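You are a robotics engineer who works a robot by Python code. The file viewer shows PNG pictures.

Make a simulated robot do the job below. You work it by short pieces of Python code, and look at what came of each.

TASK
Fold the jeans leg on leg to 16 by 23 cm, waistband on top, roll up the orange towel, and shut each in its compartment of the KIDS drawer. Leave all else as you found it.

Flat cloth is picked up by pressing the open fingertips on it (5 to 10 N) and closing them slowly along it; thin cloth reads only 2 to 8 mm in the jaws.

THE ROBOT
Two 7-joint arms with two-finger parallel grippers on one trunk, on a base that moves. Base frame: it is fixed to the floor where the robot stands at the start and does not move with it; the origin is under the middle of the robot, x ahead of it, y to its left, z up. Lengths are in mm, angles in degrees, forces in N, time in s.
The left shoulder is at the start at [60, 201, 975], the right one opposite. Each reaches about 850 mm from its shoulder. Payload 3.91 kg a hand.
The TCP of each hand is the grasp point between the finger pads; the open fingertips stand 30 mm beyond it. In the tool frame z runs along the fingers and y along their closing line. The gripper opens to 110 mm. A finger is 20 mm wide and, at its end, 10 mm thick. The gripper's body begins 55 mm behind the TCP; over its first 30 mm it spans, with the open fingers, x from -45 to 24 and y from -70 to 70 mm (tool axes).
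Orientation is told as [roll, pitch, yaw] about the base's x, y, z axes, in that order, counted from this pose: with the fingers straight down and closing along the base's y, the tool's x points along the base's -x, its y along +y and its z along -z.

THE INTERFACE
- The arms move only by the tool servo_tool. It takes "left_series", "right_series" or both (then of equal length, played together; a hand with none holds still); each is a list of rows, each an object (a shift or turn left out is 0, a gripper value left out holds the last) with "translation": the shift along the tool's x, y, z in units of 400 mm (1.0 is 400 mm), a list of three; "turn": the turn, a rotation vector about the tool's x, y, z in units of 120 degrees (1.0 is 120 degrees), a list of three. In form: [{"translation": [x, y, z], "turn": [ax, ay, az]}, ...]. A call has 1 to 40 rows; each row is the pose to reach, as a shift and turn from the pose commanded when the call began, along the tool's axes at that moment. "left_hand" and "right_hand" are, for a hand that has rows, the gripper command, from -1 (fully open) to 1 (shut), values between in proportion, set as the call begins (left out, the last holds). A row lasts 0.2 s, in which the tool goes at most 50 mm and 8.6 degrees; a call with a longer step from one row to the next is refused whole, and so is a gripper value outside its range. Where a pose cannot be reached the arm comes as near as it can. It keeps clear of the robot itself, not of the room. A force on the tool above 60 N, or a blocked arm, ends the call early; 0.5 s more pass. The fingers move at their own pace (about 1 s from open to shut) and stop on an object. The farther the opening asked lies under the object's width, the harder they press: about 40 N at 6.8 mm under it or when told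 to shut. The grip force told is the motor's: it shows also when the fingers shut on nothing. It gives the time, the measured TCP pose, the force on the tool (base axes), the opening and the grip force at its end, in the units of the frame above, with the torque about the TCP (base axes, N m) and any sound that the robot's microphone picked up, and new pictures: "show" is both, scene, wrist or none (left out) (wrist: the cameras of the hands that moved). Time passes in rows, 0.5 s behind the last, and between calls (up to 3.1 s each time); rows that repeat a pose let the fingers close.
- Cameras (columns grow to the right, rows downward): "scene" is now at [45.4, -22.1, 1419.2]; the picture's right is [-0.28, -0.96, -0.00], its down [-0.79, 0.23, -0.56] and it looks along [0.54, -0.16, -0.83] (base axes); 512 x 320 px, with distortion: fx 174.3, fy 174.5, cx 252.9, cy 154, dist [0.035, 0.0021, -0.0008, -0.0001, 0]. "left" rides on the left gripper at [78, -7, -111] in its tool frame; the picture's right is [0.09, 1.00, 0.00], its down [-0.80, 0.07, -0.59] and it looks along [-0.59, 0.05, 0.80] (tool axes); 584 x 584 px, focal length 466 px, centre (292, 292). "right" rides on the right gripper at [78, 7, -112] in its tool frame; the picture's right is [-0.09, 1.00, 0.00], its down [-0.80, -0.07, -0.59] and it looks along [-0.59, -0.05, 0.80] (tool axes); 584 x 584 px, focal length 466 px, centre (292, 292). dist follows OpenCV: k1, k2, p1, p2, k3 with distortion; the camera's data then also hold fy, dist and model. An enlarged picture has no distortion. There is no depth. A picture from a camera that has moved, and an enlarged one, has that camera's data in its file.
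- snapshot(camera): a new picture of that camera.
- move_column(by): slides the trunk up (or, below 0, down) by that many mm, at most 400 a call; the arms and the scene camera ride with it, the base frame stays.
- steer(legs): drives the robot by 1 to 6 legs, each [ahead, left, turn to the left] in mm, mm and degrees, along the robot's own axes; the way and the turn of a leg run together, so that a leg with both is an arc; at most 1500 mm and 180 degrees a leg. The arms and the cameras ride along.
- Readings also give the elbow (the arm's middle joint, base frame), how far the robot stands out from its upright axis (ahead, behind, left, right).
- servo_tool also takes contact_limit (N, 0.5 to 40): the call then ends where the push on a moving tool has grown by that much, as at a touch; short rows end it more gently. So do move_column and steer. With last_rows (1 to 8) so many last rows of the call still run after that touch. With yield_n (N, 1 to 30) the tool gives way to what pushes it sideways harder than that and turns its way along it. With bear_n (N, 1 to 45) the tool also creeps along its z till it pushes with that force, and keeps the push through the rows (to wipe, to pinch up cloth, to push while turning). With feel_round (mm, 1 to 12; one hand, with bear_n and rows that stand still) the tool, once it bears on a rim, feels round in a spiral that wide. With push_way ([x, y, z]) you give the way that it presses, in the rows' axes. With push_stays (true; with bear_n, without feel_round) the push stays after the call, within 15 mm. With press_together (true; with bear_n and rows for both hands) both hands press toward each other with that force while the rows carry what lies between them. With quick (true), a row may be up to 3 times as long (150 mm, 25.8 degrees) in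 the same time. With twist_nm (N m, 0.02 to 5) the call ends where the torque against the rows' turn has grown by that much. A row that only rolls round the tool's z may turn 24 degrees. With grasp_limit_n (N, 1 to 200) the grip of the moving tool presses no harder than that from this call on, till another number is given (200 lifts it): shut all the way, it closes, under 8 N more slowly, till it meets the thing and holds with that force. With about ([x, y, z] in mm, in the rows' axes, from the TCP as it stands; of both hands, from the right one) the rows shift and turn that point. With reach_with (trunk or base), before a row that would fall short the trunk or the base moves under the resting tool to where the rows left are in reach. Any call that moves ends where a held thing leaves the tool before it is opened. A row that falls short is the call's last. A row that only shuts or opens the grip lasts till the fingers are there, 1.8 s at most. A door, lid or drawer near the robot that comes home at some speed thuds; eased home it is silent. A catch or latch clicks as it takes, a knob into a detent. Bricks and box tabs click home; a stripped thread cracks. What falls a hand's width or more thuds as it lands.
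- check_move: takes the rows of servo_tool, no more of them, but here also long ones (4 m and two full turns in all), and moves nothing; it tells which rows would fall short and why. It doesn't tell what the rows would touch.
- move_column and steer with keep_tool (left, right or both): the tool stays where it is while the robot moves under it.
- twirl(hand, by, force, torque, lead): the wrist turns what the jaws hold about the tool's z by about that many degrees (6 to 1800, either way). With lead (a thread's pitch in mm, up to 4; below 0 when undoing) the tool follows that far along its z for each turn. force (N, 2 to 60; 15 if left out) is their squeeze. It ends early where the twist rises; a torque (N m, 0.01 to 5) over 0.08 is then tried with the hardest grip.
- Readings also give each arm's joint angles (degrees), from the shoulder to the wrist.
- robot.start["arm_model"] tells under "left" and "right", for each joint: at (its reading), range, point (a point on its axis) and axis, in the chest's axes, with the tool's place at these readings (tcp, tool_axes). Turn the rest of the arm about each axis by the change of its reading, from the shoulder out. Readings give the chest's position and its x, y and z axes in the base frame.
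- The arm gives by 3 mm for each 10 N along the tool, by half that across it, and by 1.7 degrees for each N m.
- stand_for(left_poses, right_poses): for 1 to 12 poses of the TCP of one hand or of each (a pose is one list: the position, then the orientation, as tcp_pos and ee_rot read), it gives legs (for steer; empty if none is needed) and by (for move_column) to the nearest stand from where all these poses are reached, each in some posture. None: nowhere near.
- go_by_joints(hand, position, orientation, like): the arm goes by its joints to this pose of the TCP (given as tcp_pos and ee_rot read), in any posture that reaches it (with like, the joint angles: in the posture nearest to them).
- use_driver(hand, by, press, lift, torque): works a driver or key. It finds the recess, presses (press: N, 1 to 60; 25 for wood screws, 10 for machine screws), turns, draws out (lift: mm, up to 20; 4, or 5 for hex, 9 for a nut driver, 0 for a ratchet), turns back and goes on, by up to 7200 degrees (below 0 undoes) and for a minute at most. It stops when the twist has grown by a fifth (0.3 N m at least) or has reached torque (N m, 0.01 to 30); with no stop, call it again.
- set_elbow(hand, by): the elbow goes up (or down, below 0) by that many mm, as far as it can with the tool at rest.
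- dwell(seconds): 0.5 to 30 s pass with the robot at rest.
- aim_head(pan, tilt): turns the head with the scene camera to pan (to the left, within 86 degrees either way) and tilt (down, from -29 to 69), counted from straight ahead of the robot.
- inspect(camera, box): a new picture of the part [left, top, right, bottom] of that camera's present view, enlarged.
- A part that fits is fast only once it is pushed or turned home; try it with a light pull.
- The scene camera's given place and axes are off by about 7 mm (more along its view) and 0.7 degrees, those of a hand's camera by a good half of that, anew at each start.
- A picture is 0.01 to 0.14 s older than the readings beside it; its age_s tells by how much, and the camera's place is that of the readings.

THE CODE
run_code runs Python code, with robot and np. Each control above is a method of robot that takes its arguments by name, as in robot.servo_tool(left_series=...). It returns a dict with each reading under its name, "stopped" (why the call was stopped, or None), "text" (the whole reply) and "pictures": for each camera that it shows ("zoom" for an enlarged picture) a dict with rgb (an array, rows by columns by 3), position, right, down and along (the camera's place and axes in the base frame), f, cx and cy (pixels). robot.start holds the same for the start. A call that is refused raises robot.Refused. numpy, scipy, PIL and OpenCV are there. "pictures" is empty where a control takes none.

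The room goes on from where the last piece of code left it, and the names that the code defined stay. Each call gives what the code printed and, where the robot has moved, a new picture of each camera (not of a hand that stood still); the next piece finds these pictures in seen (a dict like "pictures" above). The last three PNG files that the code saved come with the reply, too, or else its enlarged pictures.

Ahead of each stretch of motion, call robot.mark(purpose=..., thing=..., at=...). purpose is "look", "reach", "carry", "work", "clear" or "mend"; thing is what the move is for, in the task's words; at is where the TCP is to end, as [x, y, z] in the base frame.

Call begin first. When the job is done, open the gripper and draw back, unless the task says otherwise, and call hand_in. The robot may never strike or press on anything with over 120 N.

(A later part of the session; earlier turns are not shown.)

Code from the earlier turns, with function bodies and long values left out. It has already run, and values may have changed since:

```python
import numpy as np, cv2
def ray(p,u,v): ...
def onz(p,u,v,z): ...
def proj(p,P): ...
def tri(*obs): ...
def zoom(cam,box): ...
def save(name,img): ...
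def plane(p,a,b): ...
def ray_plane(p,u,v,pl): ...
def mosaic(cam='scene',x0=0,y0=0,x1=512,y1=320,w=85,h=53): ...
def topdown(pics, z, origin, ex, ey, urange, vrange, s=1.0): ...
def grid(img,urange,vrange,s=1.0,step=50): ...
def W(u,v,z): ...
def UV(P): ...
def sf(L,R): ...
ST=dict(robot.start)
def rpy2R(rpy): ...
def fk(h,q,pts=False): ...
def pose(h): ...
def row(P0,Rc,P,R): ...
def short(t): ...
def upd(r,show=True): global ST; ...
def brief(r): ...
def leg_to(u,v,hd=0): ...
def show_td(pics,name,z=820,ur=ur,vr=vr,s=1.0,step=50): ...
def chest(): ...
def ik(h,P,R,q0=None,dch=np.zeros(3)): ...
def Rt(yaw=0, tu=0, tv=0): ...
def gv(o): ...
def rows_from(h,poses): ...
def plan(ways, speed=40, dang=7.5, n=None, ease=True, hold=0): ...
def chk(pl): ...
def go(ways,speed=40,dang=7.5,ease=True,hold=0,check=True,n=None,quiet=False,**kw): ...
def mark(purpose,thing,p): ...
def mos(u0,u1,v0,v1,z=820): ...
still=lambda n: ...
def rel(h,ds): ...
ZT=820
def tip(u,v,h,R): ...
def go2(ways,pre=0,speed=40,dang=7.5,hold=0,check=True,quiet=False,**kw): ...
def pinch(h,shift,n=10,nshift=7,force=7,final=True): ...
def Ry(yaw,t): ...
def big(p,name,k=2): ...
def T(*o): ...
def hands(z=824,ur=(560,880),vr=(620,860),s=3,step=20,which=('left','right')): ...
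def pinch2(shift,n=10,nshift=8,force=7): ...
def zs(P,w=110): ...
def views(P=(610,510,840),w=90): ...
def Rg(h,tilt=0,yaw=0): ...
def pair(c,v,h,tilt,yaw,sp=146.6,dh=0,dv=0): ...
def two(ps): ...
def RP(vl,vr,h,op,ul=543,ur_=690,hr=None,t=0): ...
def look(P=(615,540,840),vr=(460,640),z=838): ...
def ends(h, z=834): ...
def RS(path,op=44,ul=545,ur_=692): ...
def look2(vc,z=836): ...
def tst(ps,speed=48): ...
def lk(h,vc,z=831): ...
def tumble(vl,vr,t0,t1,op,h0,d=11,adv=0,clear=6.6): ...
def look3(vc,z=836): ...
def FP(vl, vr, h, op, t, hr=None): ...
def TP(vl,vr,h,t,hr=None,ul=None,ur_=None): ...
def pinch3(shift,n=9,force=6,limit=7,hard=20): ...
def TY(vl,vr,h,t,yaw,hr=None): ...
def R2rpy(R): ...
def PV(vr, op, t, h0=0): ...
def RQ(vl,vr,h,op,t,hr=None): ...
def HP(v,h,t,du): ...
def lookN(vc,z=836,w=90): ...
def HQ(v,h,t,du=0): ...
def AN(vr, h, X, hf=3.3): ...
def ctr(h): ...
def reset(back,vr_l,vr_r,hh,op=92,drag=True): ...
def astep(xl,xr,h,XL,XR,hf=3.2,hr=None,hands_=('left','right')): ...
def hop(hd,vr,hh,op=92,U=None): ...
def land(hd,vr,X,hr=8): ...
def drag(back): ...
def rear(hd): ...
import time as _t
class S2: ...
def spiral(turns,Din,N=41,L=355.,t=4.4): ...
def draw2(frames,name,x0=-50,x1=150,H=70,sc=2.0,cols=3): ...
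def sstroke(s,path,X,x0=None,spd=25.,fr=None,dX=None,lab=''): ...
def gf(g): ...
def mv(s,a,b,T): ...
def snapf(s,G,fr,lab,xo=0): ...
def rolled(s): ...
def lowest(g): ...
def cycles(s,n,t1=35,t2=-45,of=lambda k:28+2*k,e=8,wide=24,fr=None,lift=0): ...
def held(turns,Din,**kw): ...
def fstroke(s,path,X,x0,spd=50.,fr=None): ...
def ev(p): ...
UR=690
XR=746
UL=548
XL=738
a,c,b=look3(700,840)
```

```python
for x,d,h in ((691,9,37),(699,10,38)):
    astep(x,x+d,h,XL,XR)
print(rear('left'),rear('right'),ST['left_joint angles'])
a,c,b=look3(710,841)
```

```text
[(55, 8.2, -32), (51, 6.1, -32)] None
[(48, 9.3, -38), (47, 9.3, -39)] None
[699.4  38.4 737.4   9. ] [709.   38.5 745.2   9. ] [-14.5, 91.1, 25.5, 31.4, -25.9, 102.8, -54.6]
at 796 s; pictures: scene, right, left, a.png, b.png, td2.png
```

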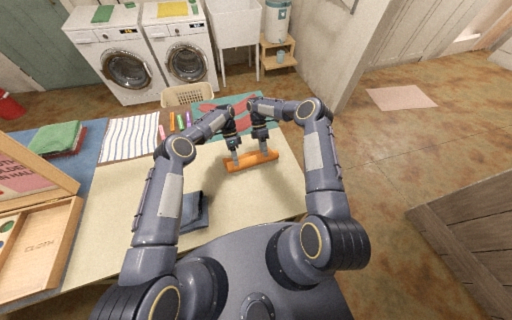

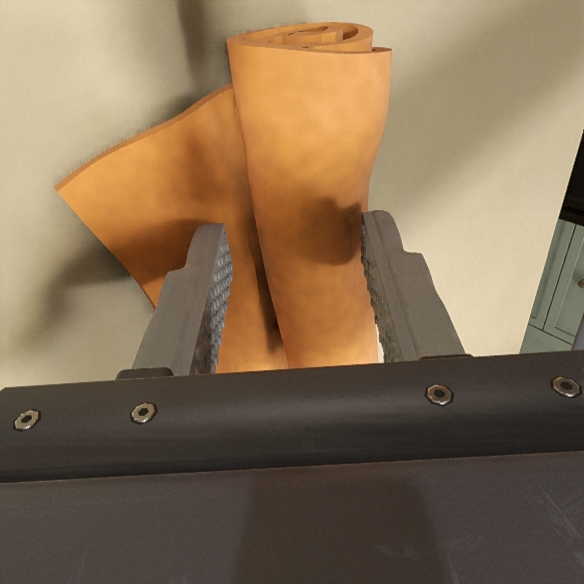

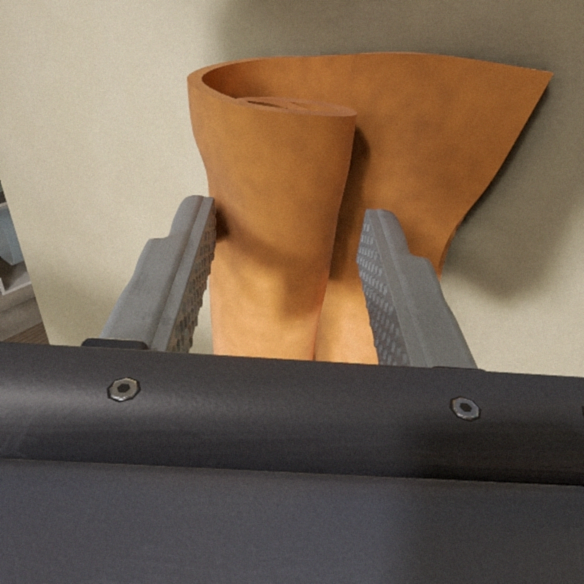

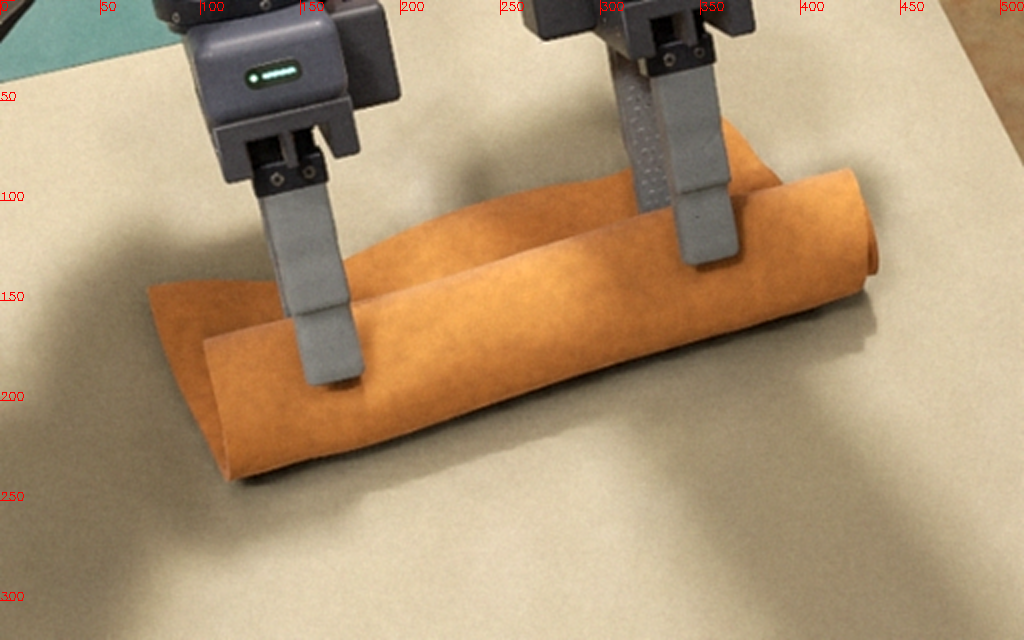

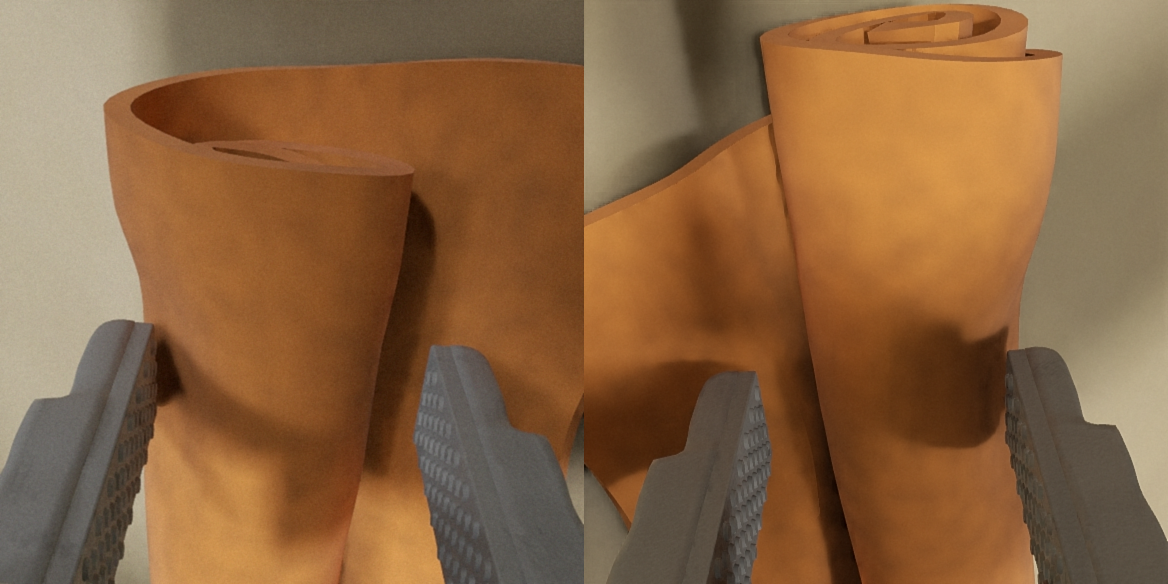

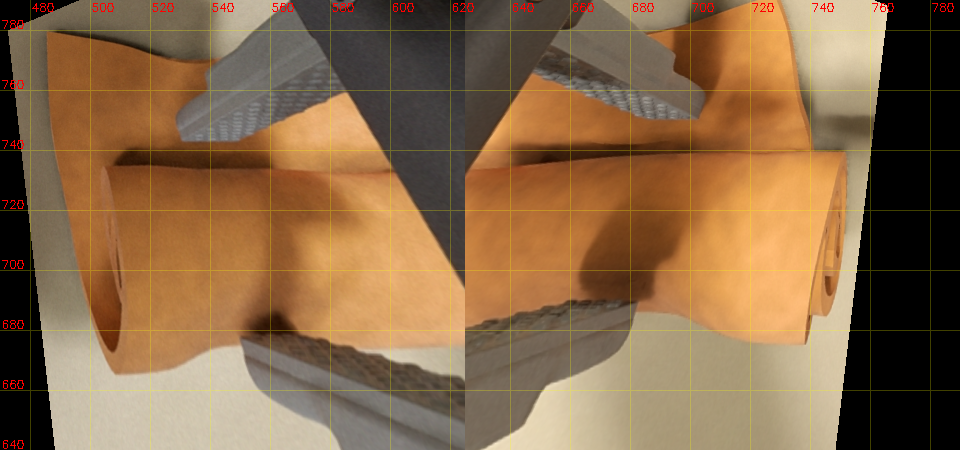

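```python
UR=682
hop('right',674,56,op=104)
print(rear('right'))
lk('right',725,841)
p=robot.snapshot(camera='right')['pictures']['right'];show_td([p],'td3.png',z=824,ur=(600,780),vr=(720,820),s=4,step=10)
```

```text
rows 4 every row is in reach
[674.9  58.8 778.2  53.1]
at 799 s; pictures: scene, right, td2.png, a.png, td3.png
```

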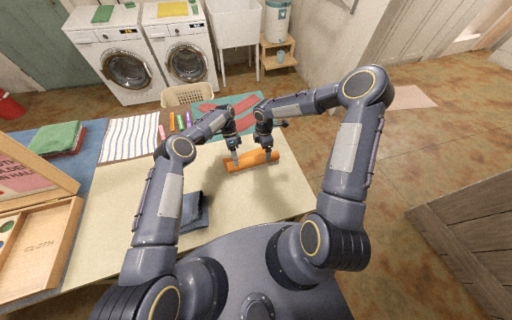

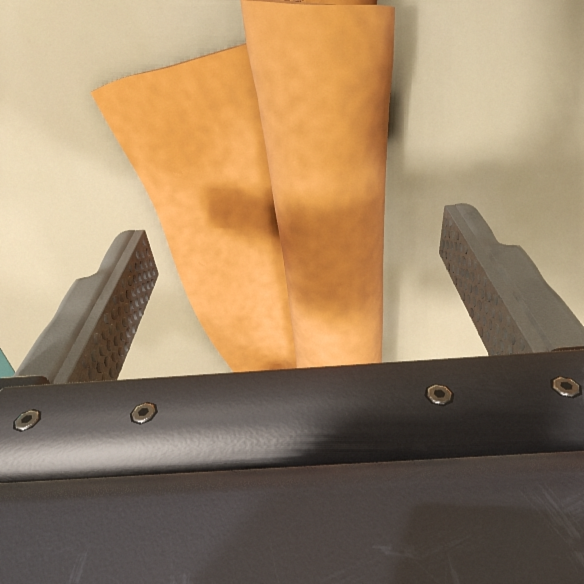

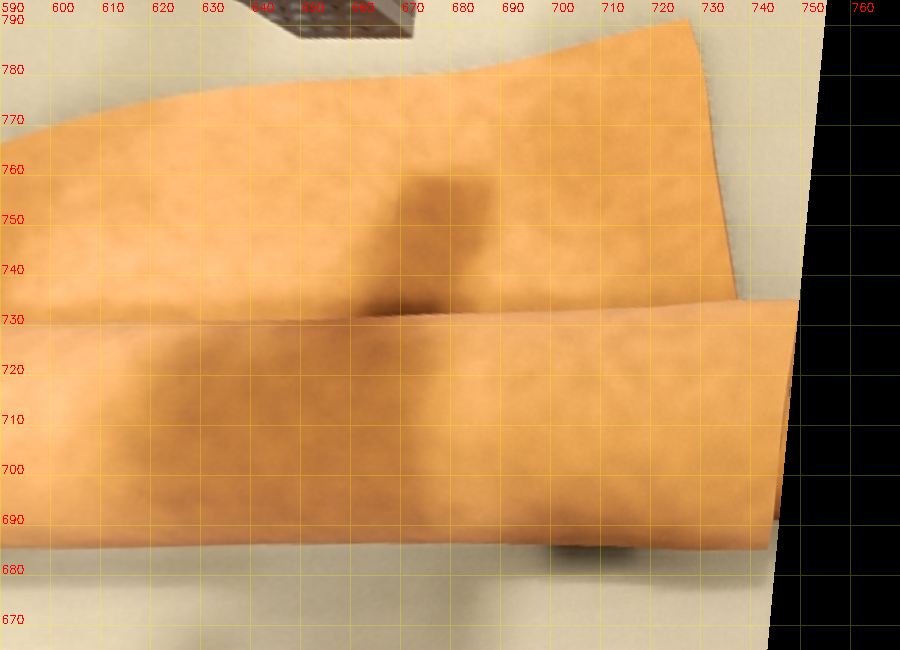

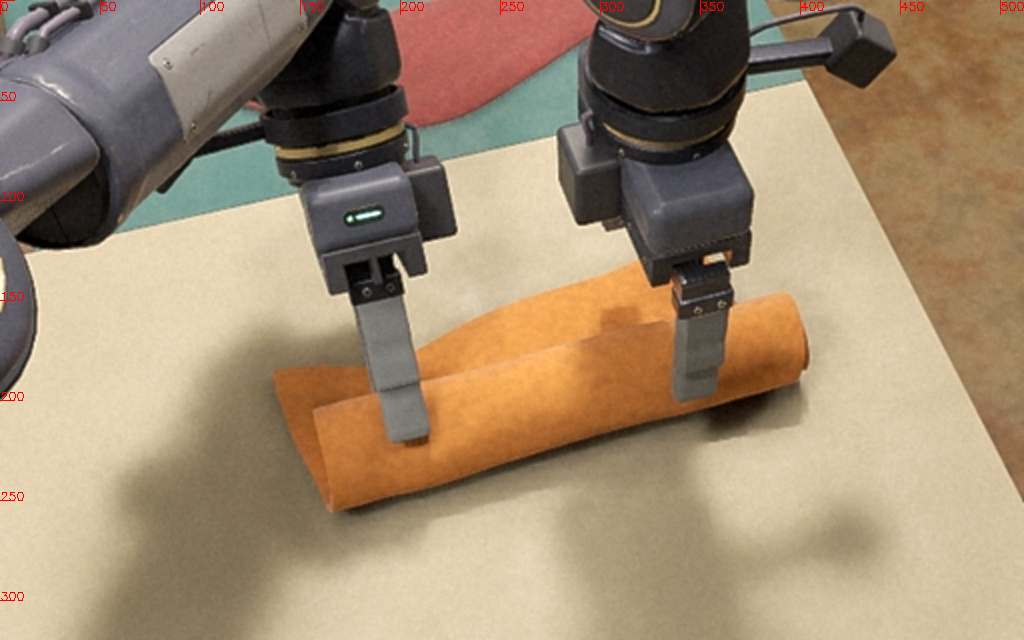

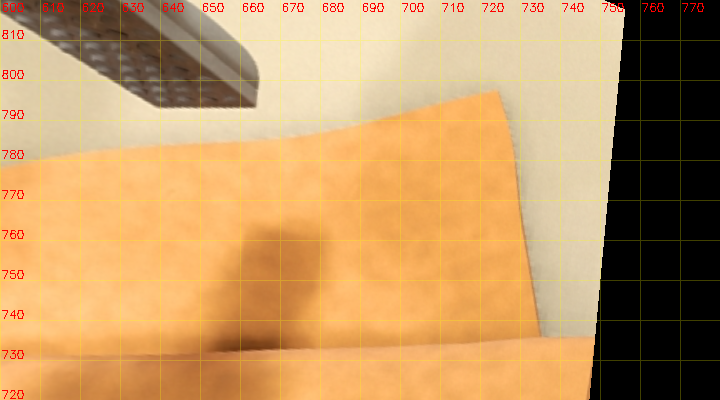

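```python
XR=775
land('right',683.5,XR,hr=4)
print(rear('right'),ST['right_wrist_force'])
mark('work','orange towel',(UR,733,856))
astep(0,691,8,0,XR,hands_=('right',))
print(rear('right'))
hop('left',666,57,op=104)
lk('left',720,841)
p=robot.snapshot(camera='left')['pictures']['left'];show_td([p],'td3.png',z=824,ur=(460,640),vr=(720,820),s=4,step=10)
```

```text
[683.3   5.1 774.9   3.5] [-0.6, 0.0, 3.7]
[(48, 9.7, -38), (74, 3.6, -3)] None
[696.    7.4 770.4   3.7]
rows 4 every row is in reach
at 804 s; pictures: scene, right, left, td2.png, a.png, td3.png
```

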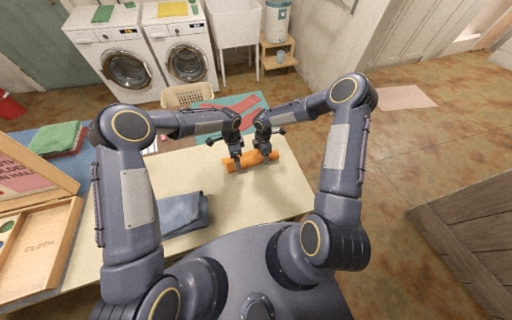

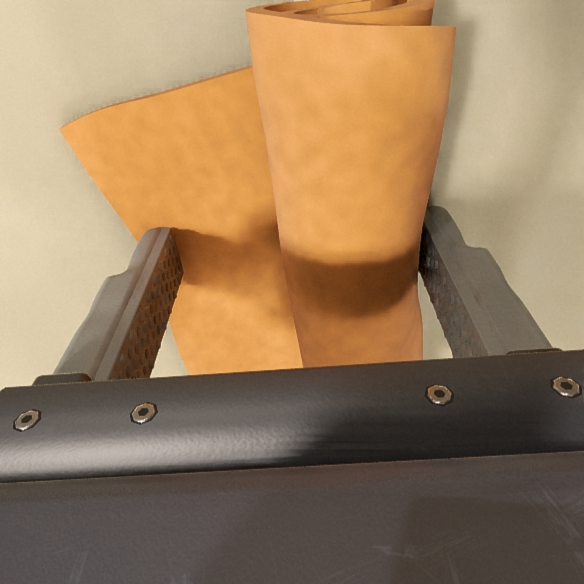

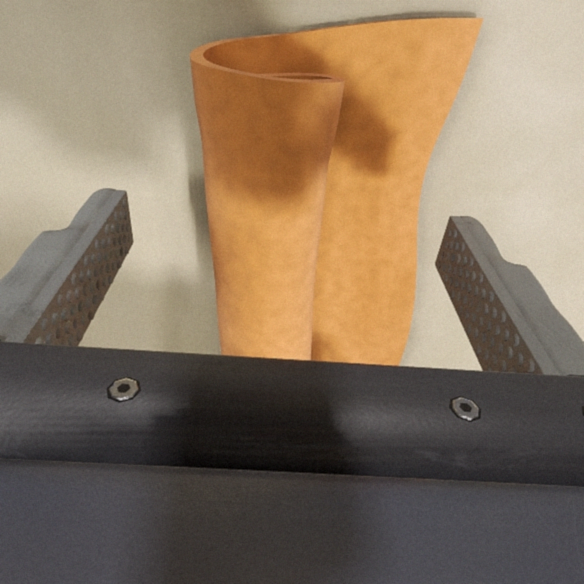

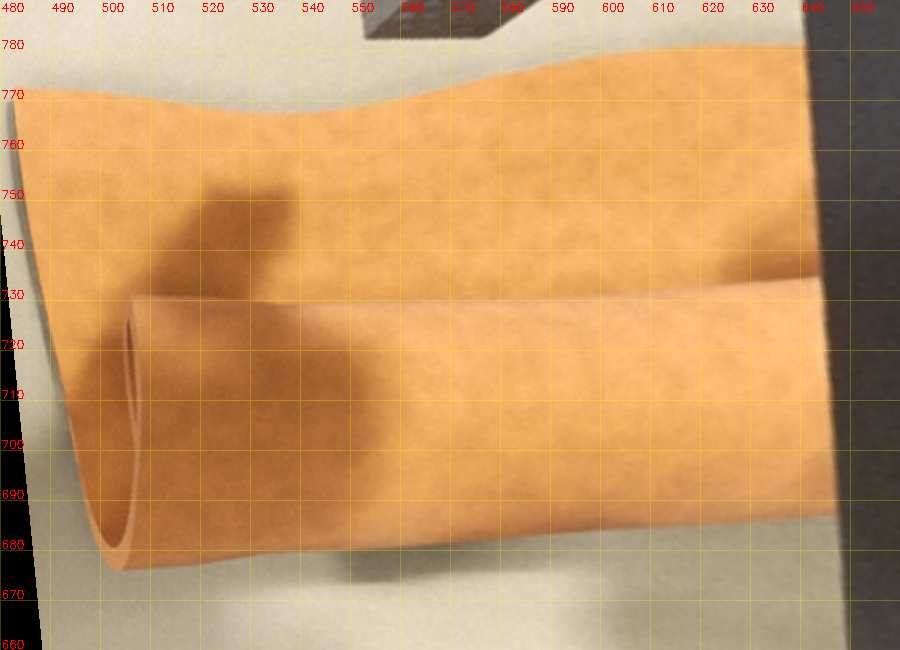

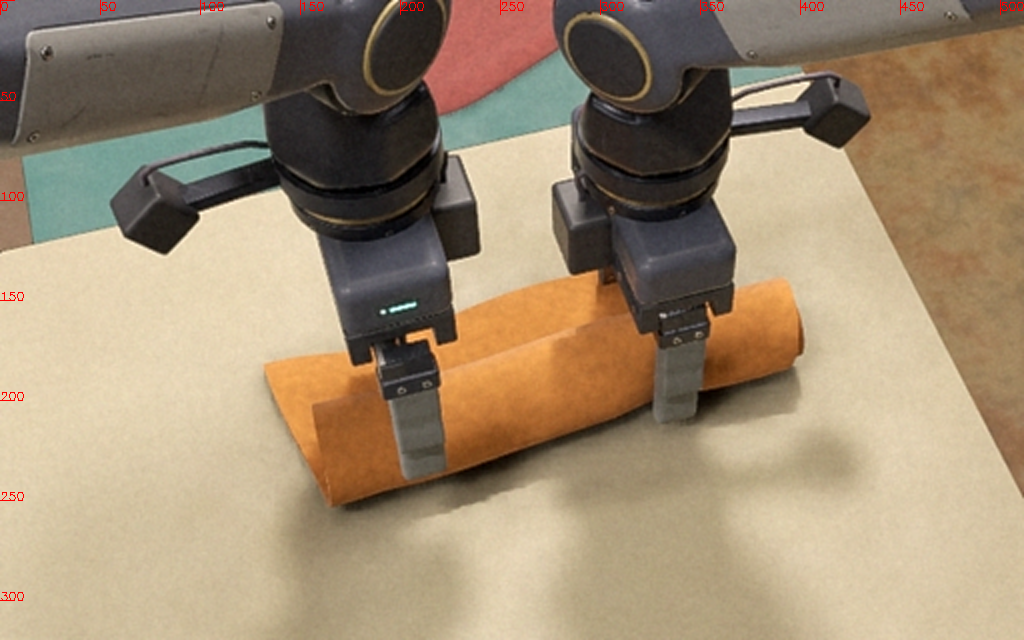

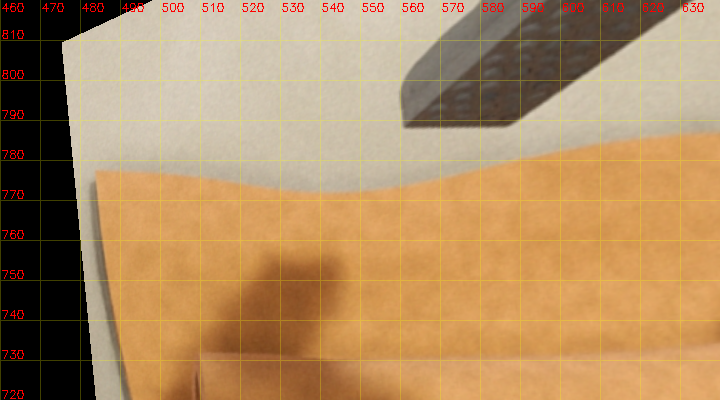

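```python
XL=760
land('left',677,XL,hr=4)
mark('work','orange towel',(UL,750,868))
astep(684,0,8,XL,0,hands_=('left',))
for xl,xr,h in ((692,700,16),(700,710,24),(709,720,30)):
    astep(xl,xr,h,XL,XR)
print(rear('left'),rear('right'))
a,c,b=look3(735,841)
```

```text
[(76, 3.1, -3), (84, 4.3, -3)] None
[(69, 4.6, -10), (74, 4.0, -9)] None
[(63, 4.8, -17), (67, 7.7, -17)] None
[(56, 7.3, -25), (59, 6.8, -23)] None
[708.7  30.8 759.6   6.9] [720.2  29.6 774.9   6.5]
at 809 s; pictures: scene, right, left, a.png, b.png, td2.png
```

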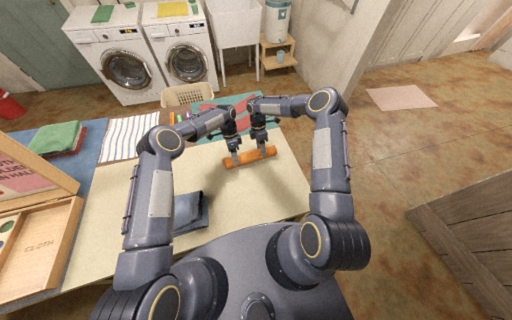

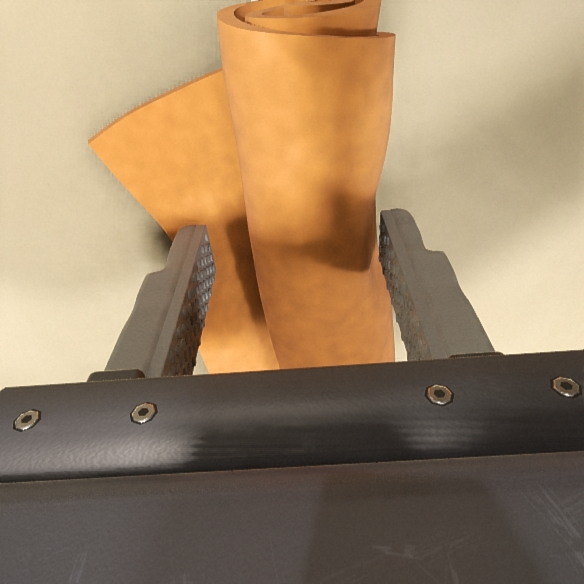

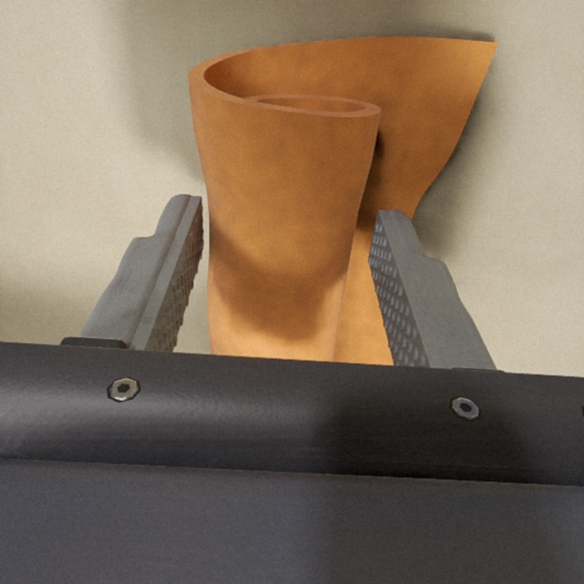

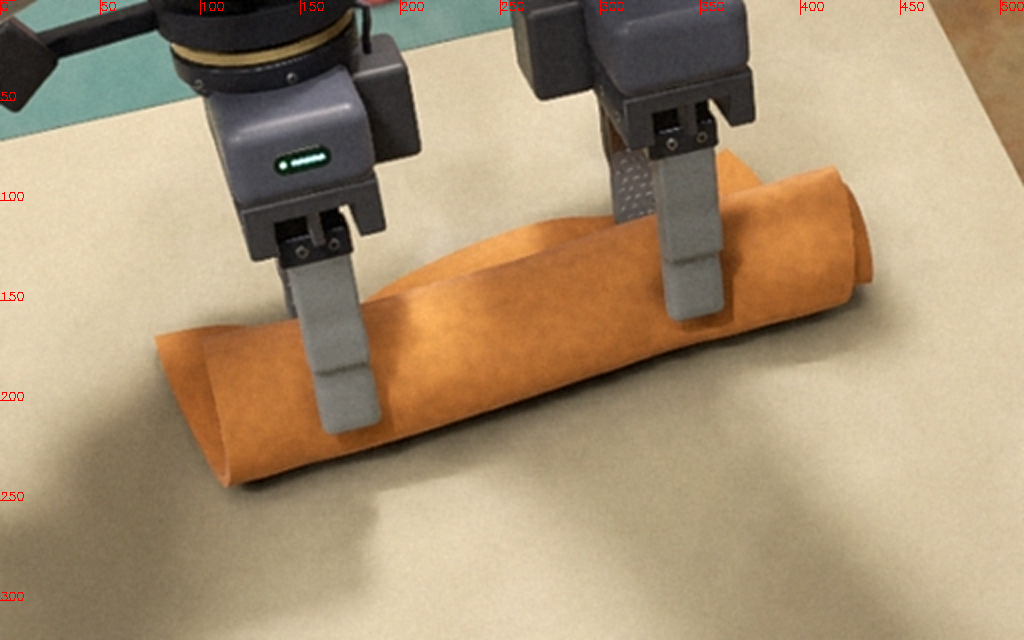

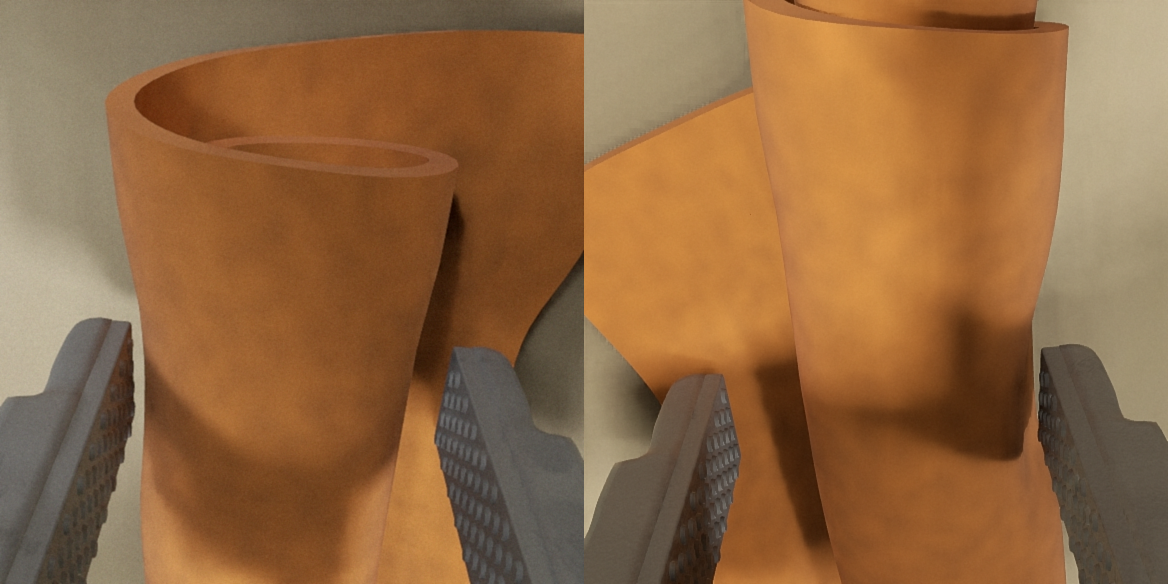

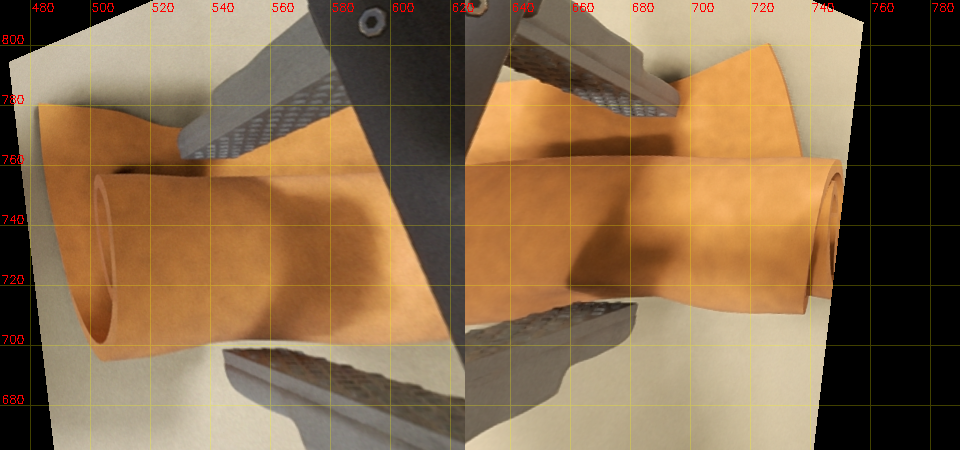

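```python
for xl,xr,h in ((715,729,33.5),(721,738,35.5)):
    astep(xl,xr,h,XL,XR)
print(rear('left'),rear('right'),ST['left_joint angles'],ST['right_joint angles'])
a,c,b=look3(745,841)
```

```text
[(50, 7.0, -30), (49, 7.1, -30)] None
[(46, 7.5, -36), (36, 3.8, -37)] None
[722.4  35.3 760.1   8.4] [741.9  31.3 771.2   9.4] [-16.1, 94.4, 25.1, 22.0, -27.2, 105.7, -57.5] [10.2, 77.9, 25.1, 43.8, -38.5, 102.3, -72.7]
at 811 s; pictures: scene, right, left, a.png, b.png, td2.png
```

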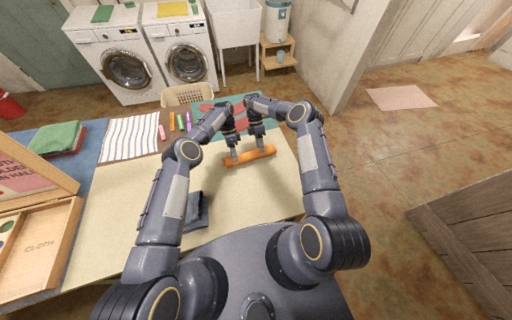

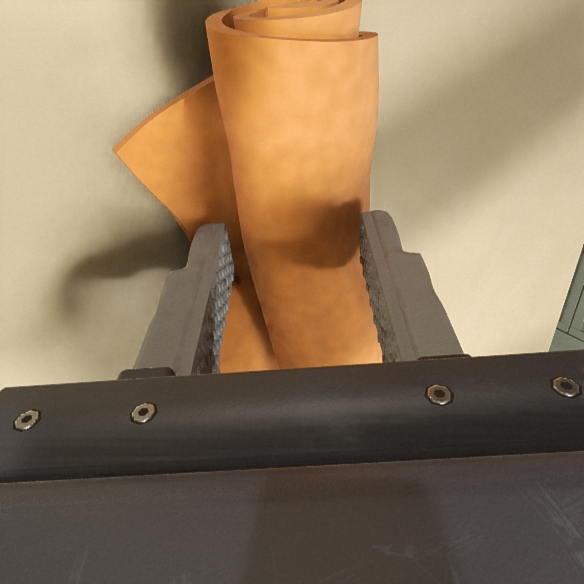

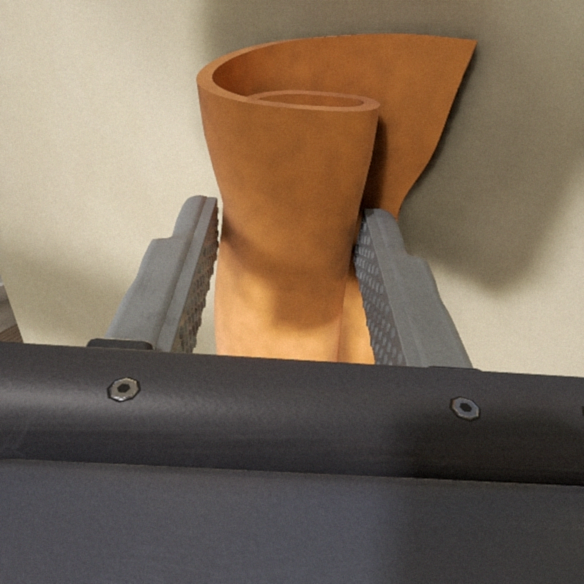

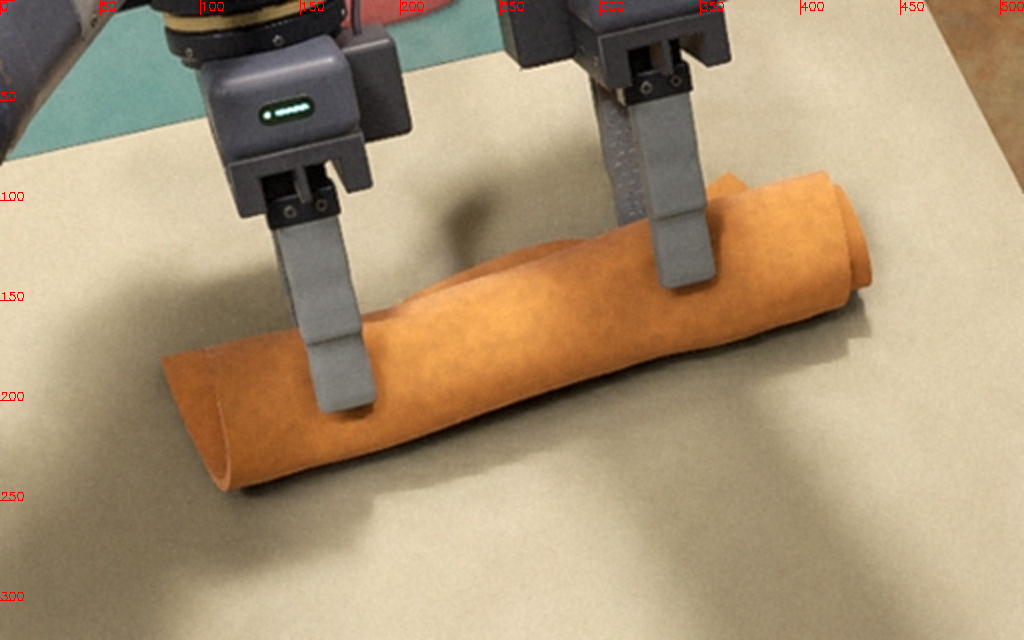

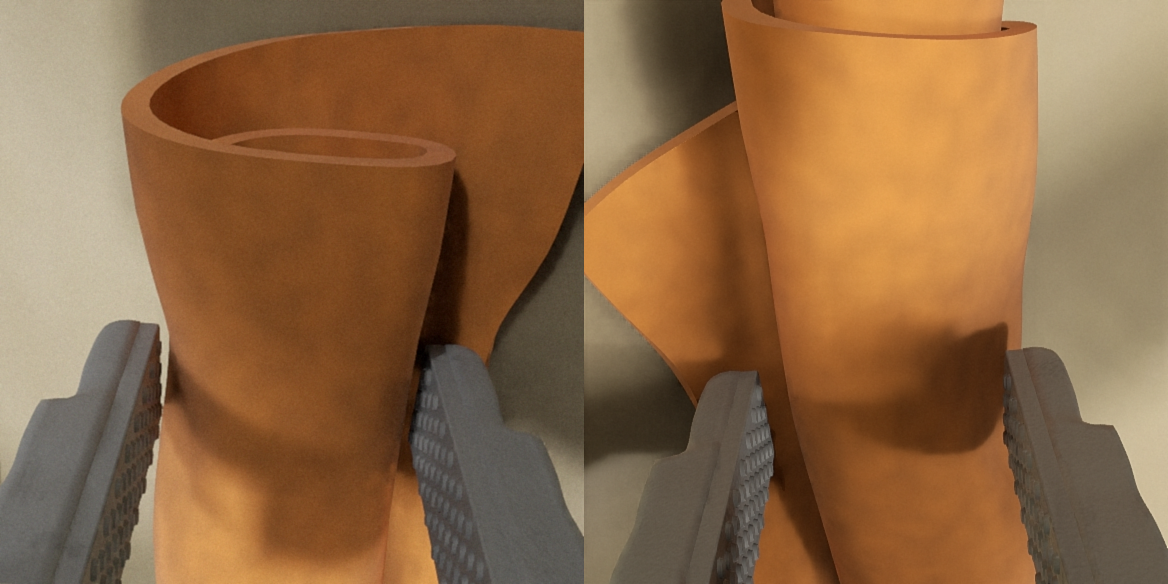

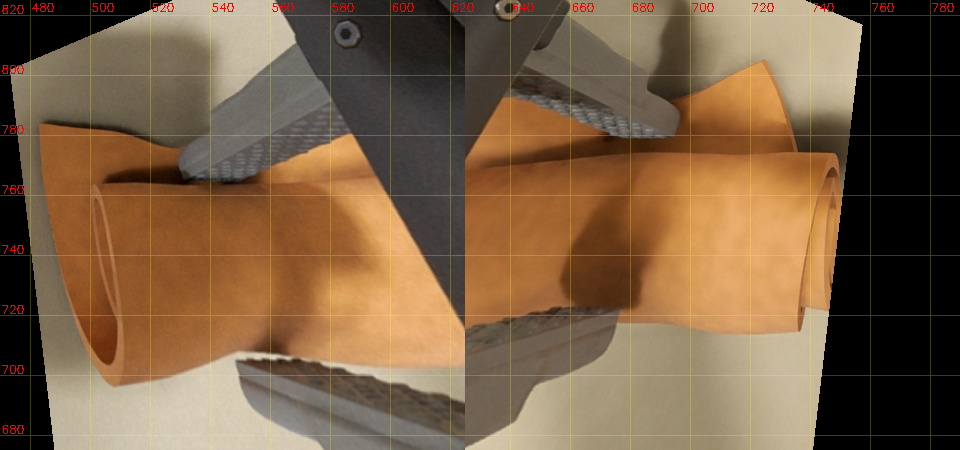

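```python
def fullroll(**kw):
    for n in np.arange(3.4,2.5,-0.02):
        x=spiral(n,13,t=5.0)
        if x[-1,0]>=36:break
    s=S2(x,**kw);x0=s.x[:,0].min()-2.15-2;s.fix=(np.arange(s.N-1,s.N),np.zeros(2));s.rest(1.0,[(np.array([x0,4.]),0.,-1)]);s.fix=None;s.fs={}
    return s
fr=[];t0=_t.time()
sA=fullroll(B=4000,mf=0.9,mc=0.7,kf=35);i=sA.info();print({k:float(v) for k,v in i.items()});cx=(i['rear']+i['front'])/2
for B in (3000,4000,6000):
    s=fullroll(B=B,mf=0.9,mc=0.7,kf=35);s.rest(2);snapf(s,[],fr,f'free B{B}')
snapf(sA,[],fr,'held')
for t,htip in ((0,1),(0,6),(15,1),(-15,1)):
    s=sA.copy();e=20
    def G_(o,t=t,dh=0,dx=0):
        g=[cx+dx,0,t,o,e];g[1]=htip-lowest(g)+dh;return [g]
    G=G_(84);G=mv(s,G,G_(50),0.5);G=mv(s,G,G_(29),0.5);snapf(s,G,fr,f't{t} h{htip}')
    G=mv(s,G,G_(29,dh=45),0.6);s.rest(0.3,gf(G[0]));snapf(s,G,fr,'up')
    g=[cx,0,-20,29,e];g[1]=6-lowest(g);G=mv(s,G,[g],0.8);snapf(s,G,fr,'down')
    g2=list(g);g2[3]=56;g2[1]+=4;G=mv(s,G,[g2],0.5);g3=list(g2);g3[4]=-40;G=mv(s,G,[g3],0.7);s.rest(1.0);snapf(s,[],fr,f"tail {s.info()['tail']}")
draw2(fr,'s.png',x0=-70,x1=70,H=115,sc=1.7,cols=4);print(_t.time()-t0)
```

```text
{'turn': 3.0, 'rear': -27.2, 'front': 27.6, 'H': 39.4, 'tail': 37.0}
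9.618131160736084
at 811 s; pictures: s.png
```

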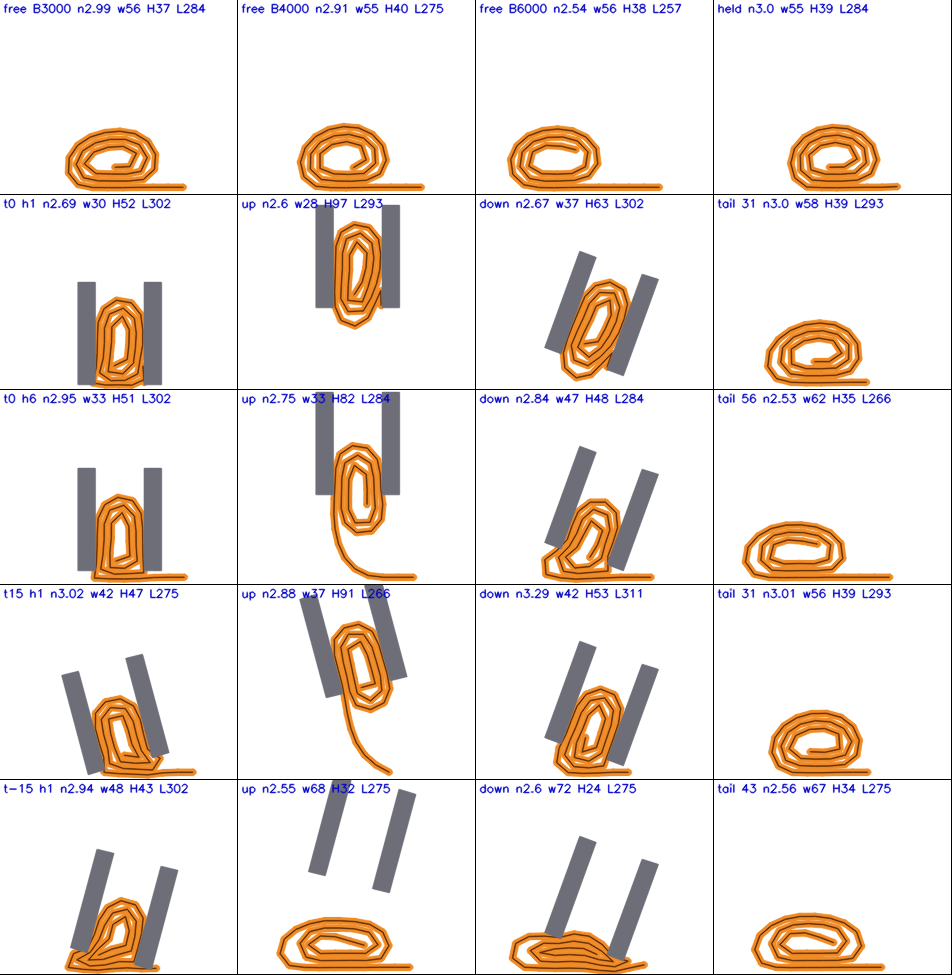

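```python
UR=664
v,h,t=ctr('right')
w1={'right':[tip(682,v+2,50,Rg('right',t+6))]};w2={'right':[w1['right'][0],tip(UR,757,55,Rg('right',0)),tip(UR,756,1,Rg('right',0))]}
print(chk(plan(w2,14,8)))
mark('reach','orange towel',(UR,757,ZT+85))
go(w1,speed=14,quiet=True,ease=False,check=False)
go({'right':[tip(UR,757,55,Rg('right',0))]},speed=14,dang=8,ease=False,quiet=True,right_hand=gv(86))
print(rear('right'))
lk('right',750,841)
p=robot.snapshot(camera='right')['pictures']['right'];show_td([p],'td3.png',z=824,ur=(580,760),vr=(730,830),s=4,step=10)
```

```text
rows 11 every row is in reach
True
rows 4 every row is in reach
[714.   55.6 799.5  55.8]
at 814 s; pictures: scene, right, td2.png, a.png, td3.png
```

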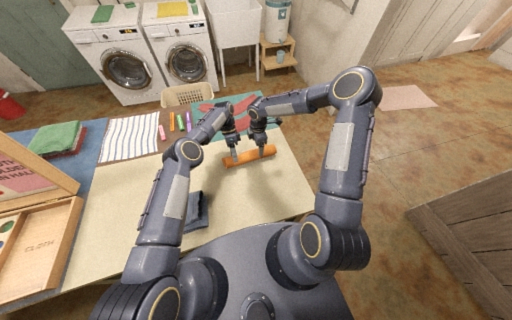

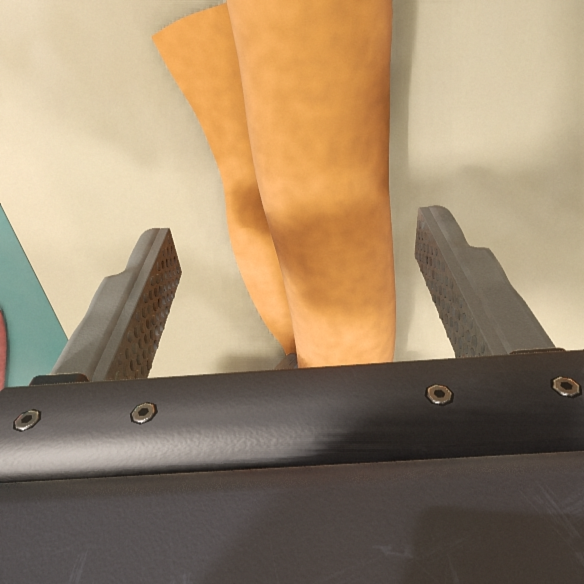

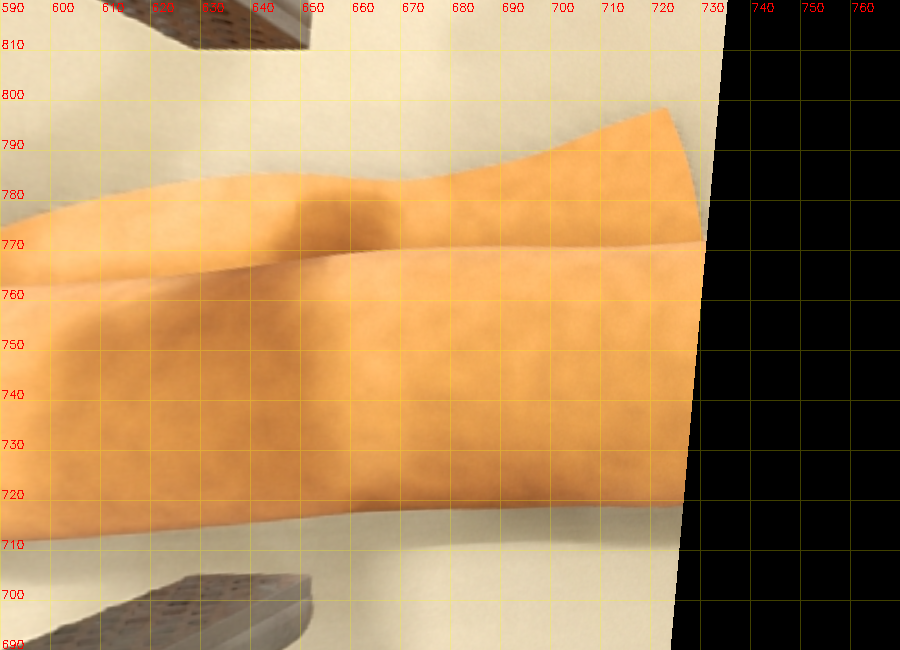

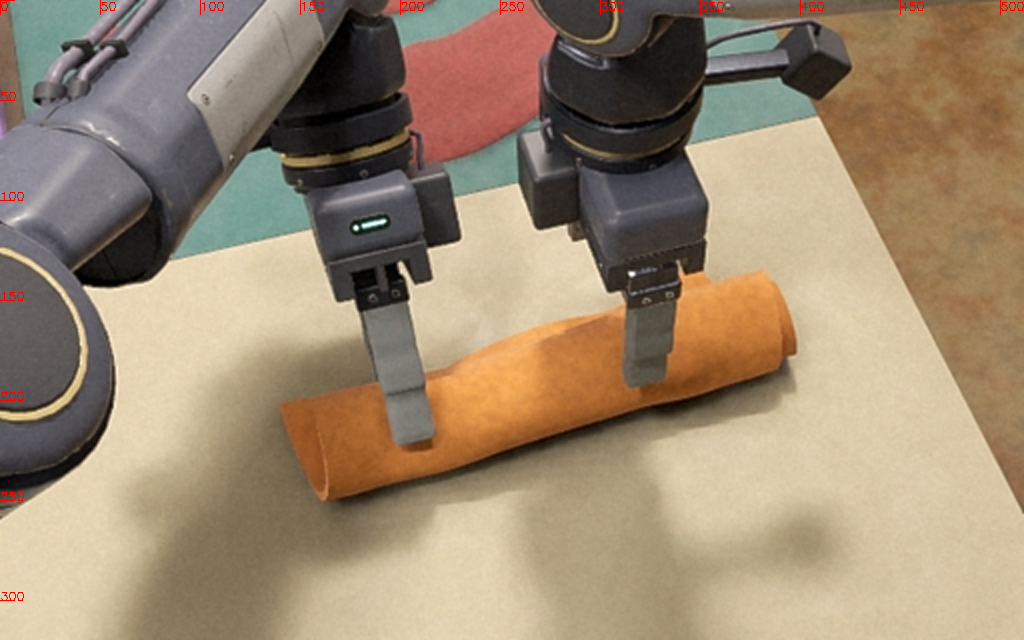

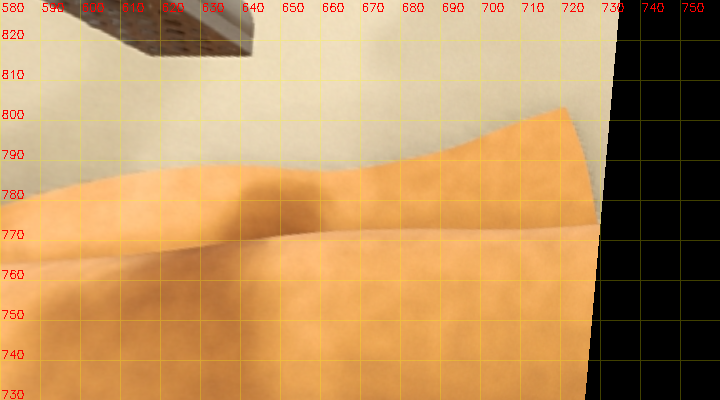

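```python
Rq=Rg('right',0,3)
mark('reach','orange towel',(UR,754,851))
go({'right':[tip(UR,754.5,20,Rq),tip(UR,754,1.2,Rq)]},speed=16,quiet=True,check=False,right_hand=gv(85))
print(rear('right'),ST['right_wrist_force'])
r=go({'right':[tip(UR,747,1.2,Rq)]},n=6,ease=False,check=False,hold=3,right_hand=1,grasp_limit_n=6)
print(rear('right'))
a,c,b=look3(745,841)
```

```text
[711.3  -0.2 796.8   0.2] [-0.5, -0.1, 0.1]
t=818.1 stopped=None
 L uvz=[548.6 757.7 866.5] rpy=[-35.7  -0.1 -90. ] F=[ 0.9 -1.7  9.5] M=[0.08, 0.01, -0.05] open=47.0 grip=0.0 q=[-16  95  25  21 -27 106 -58]
 R uvz=[664.1 747.  851.9] rpy=[ 0.2 -0.1 93.1] F=[-0.1 -0.8  0.3] M=[0.01, -0.1, 0.0] open=54.8 grip=0.0 q=[ 15  56  24  92 -56  50 -51]
 base uv=[492.1 237.6] hd=0.2 chest z=1105
[719.5   2.  774.3   1.8]
at 818 s; pictures: scene, right, a.png, b.png, td2.png
```

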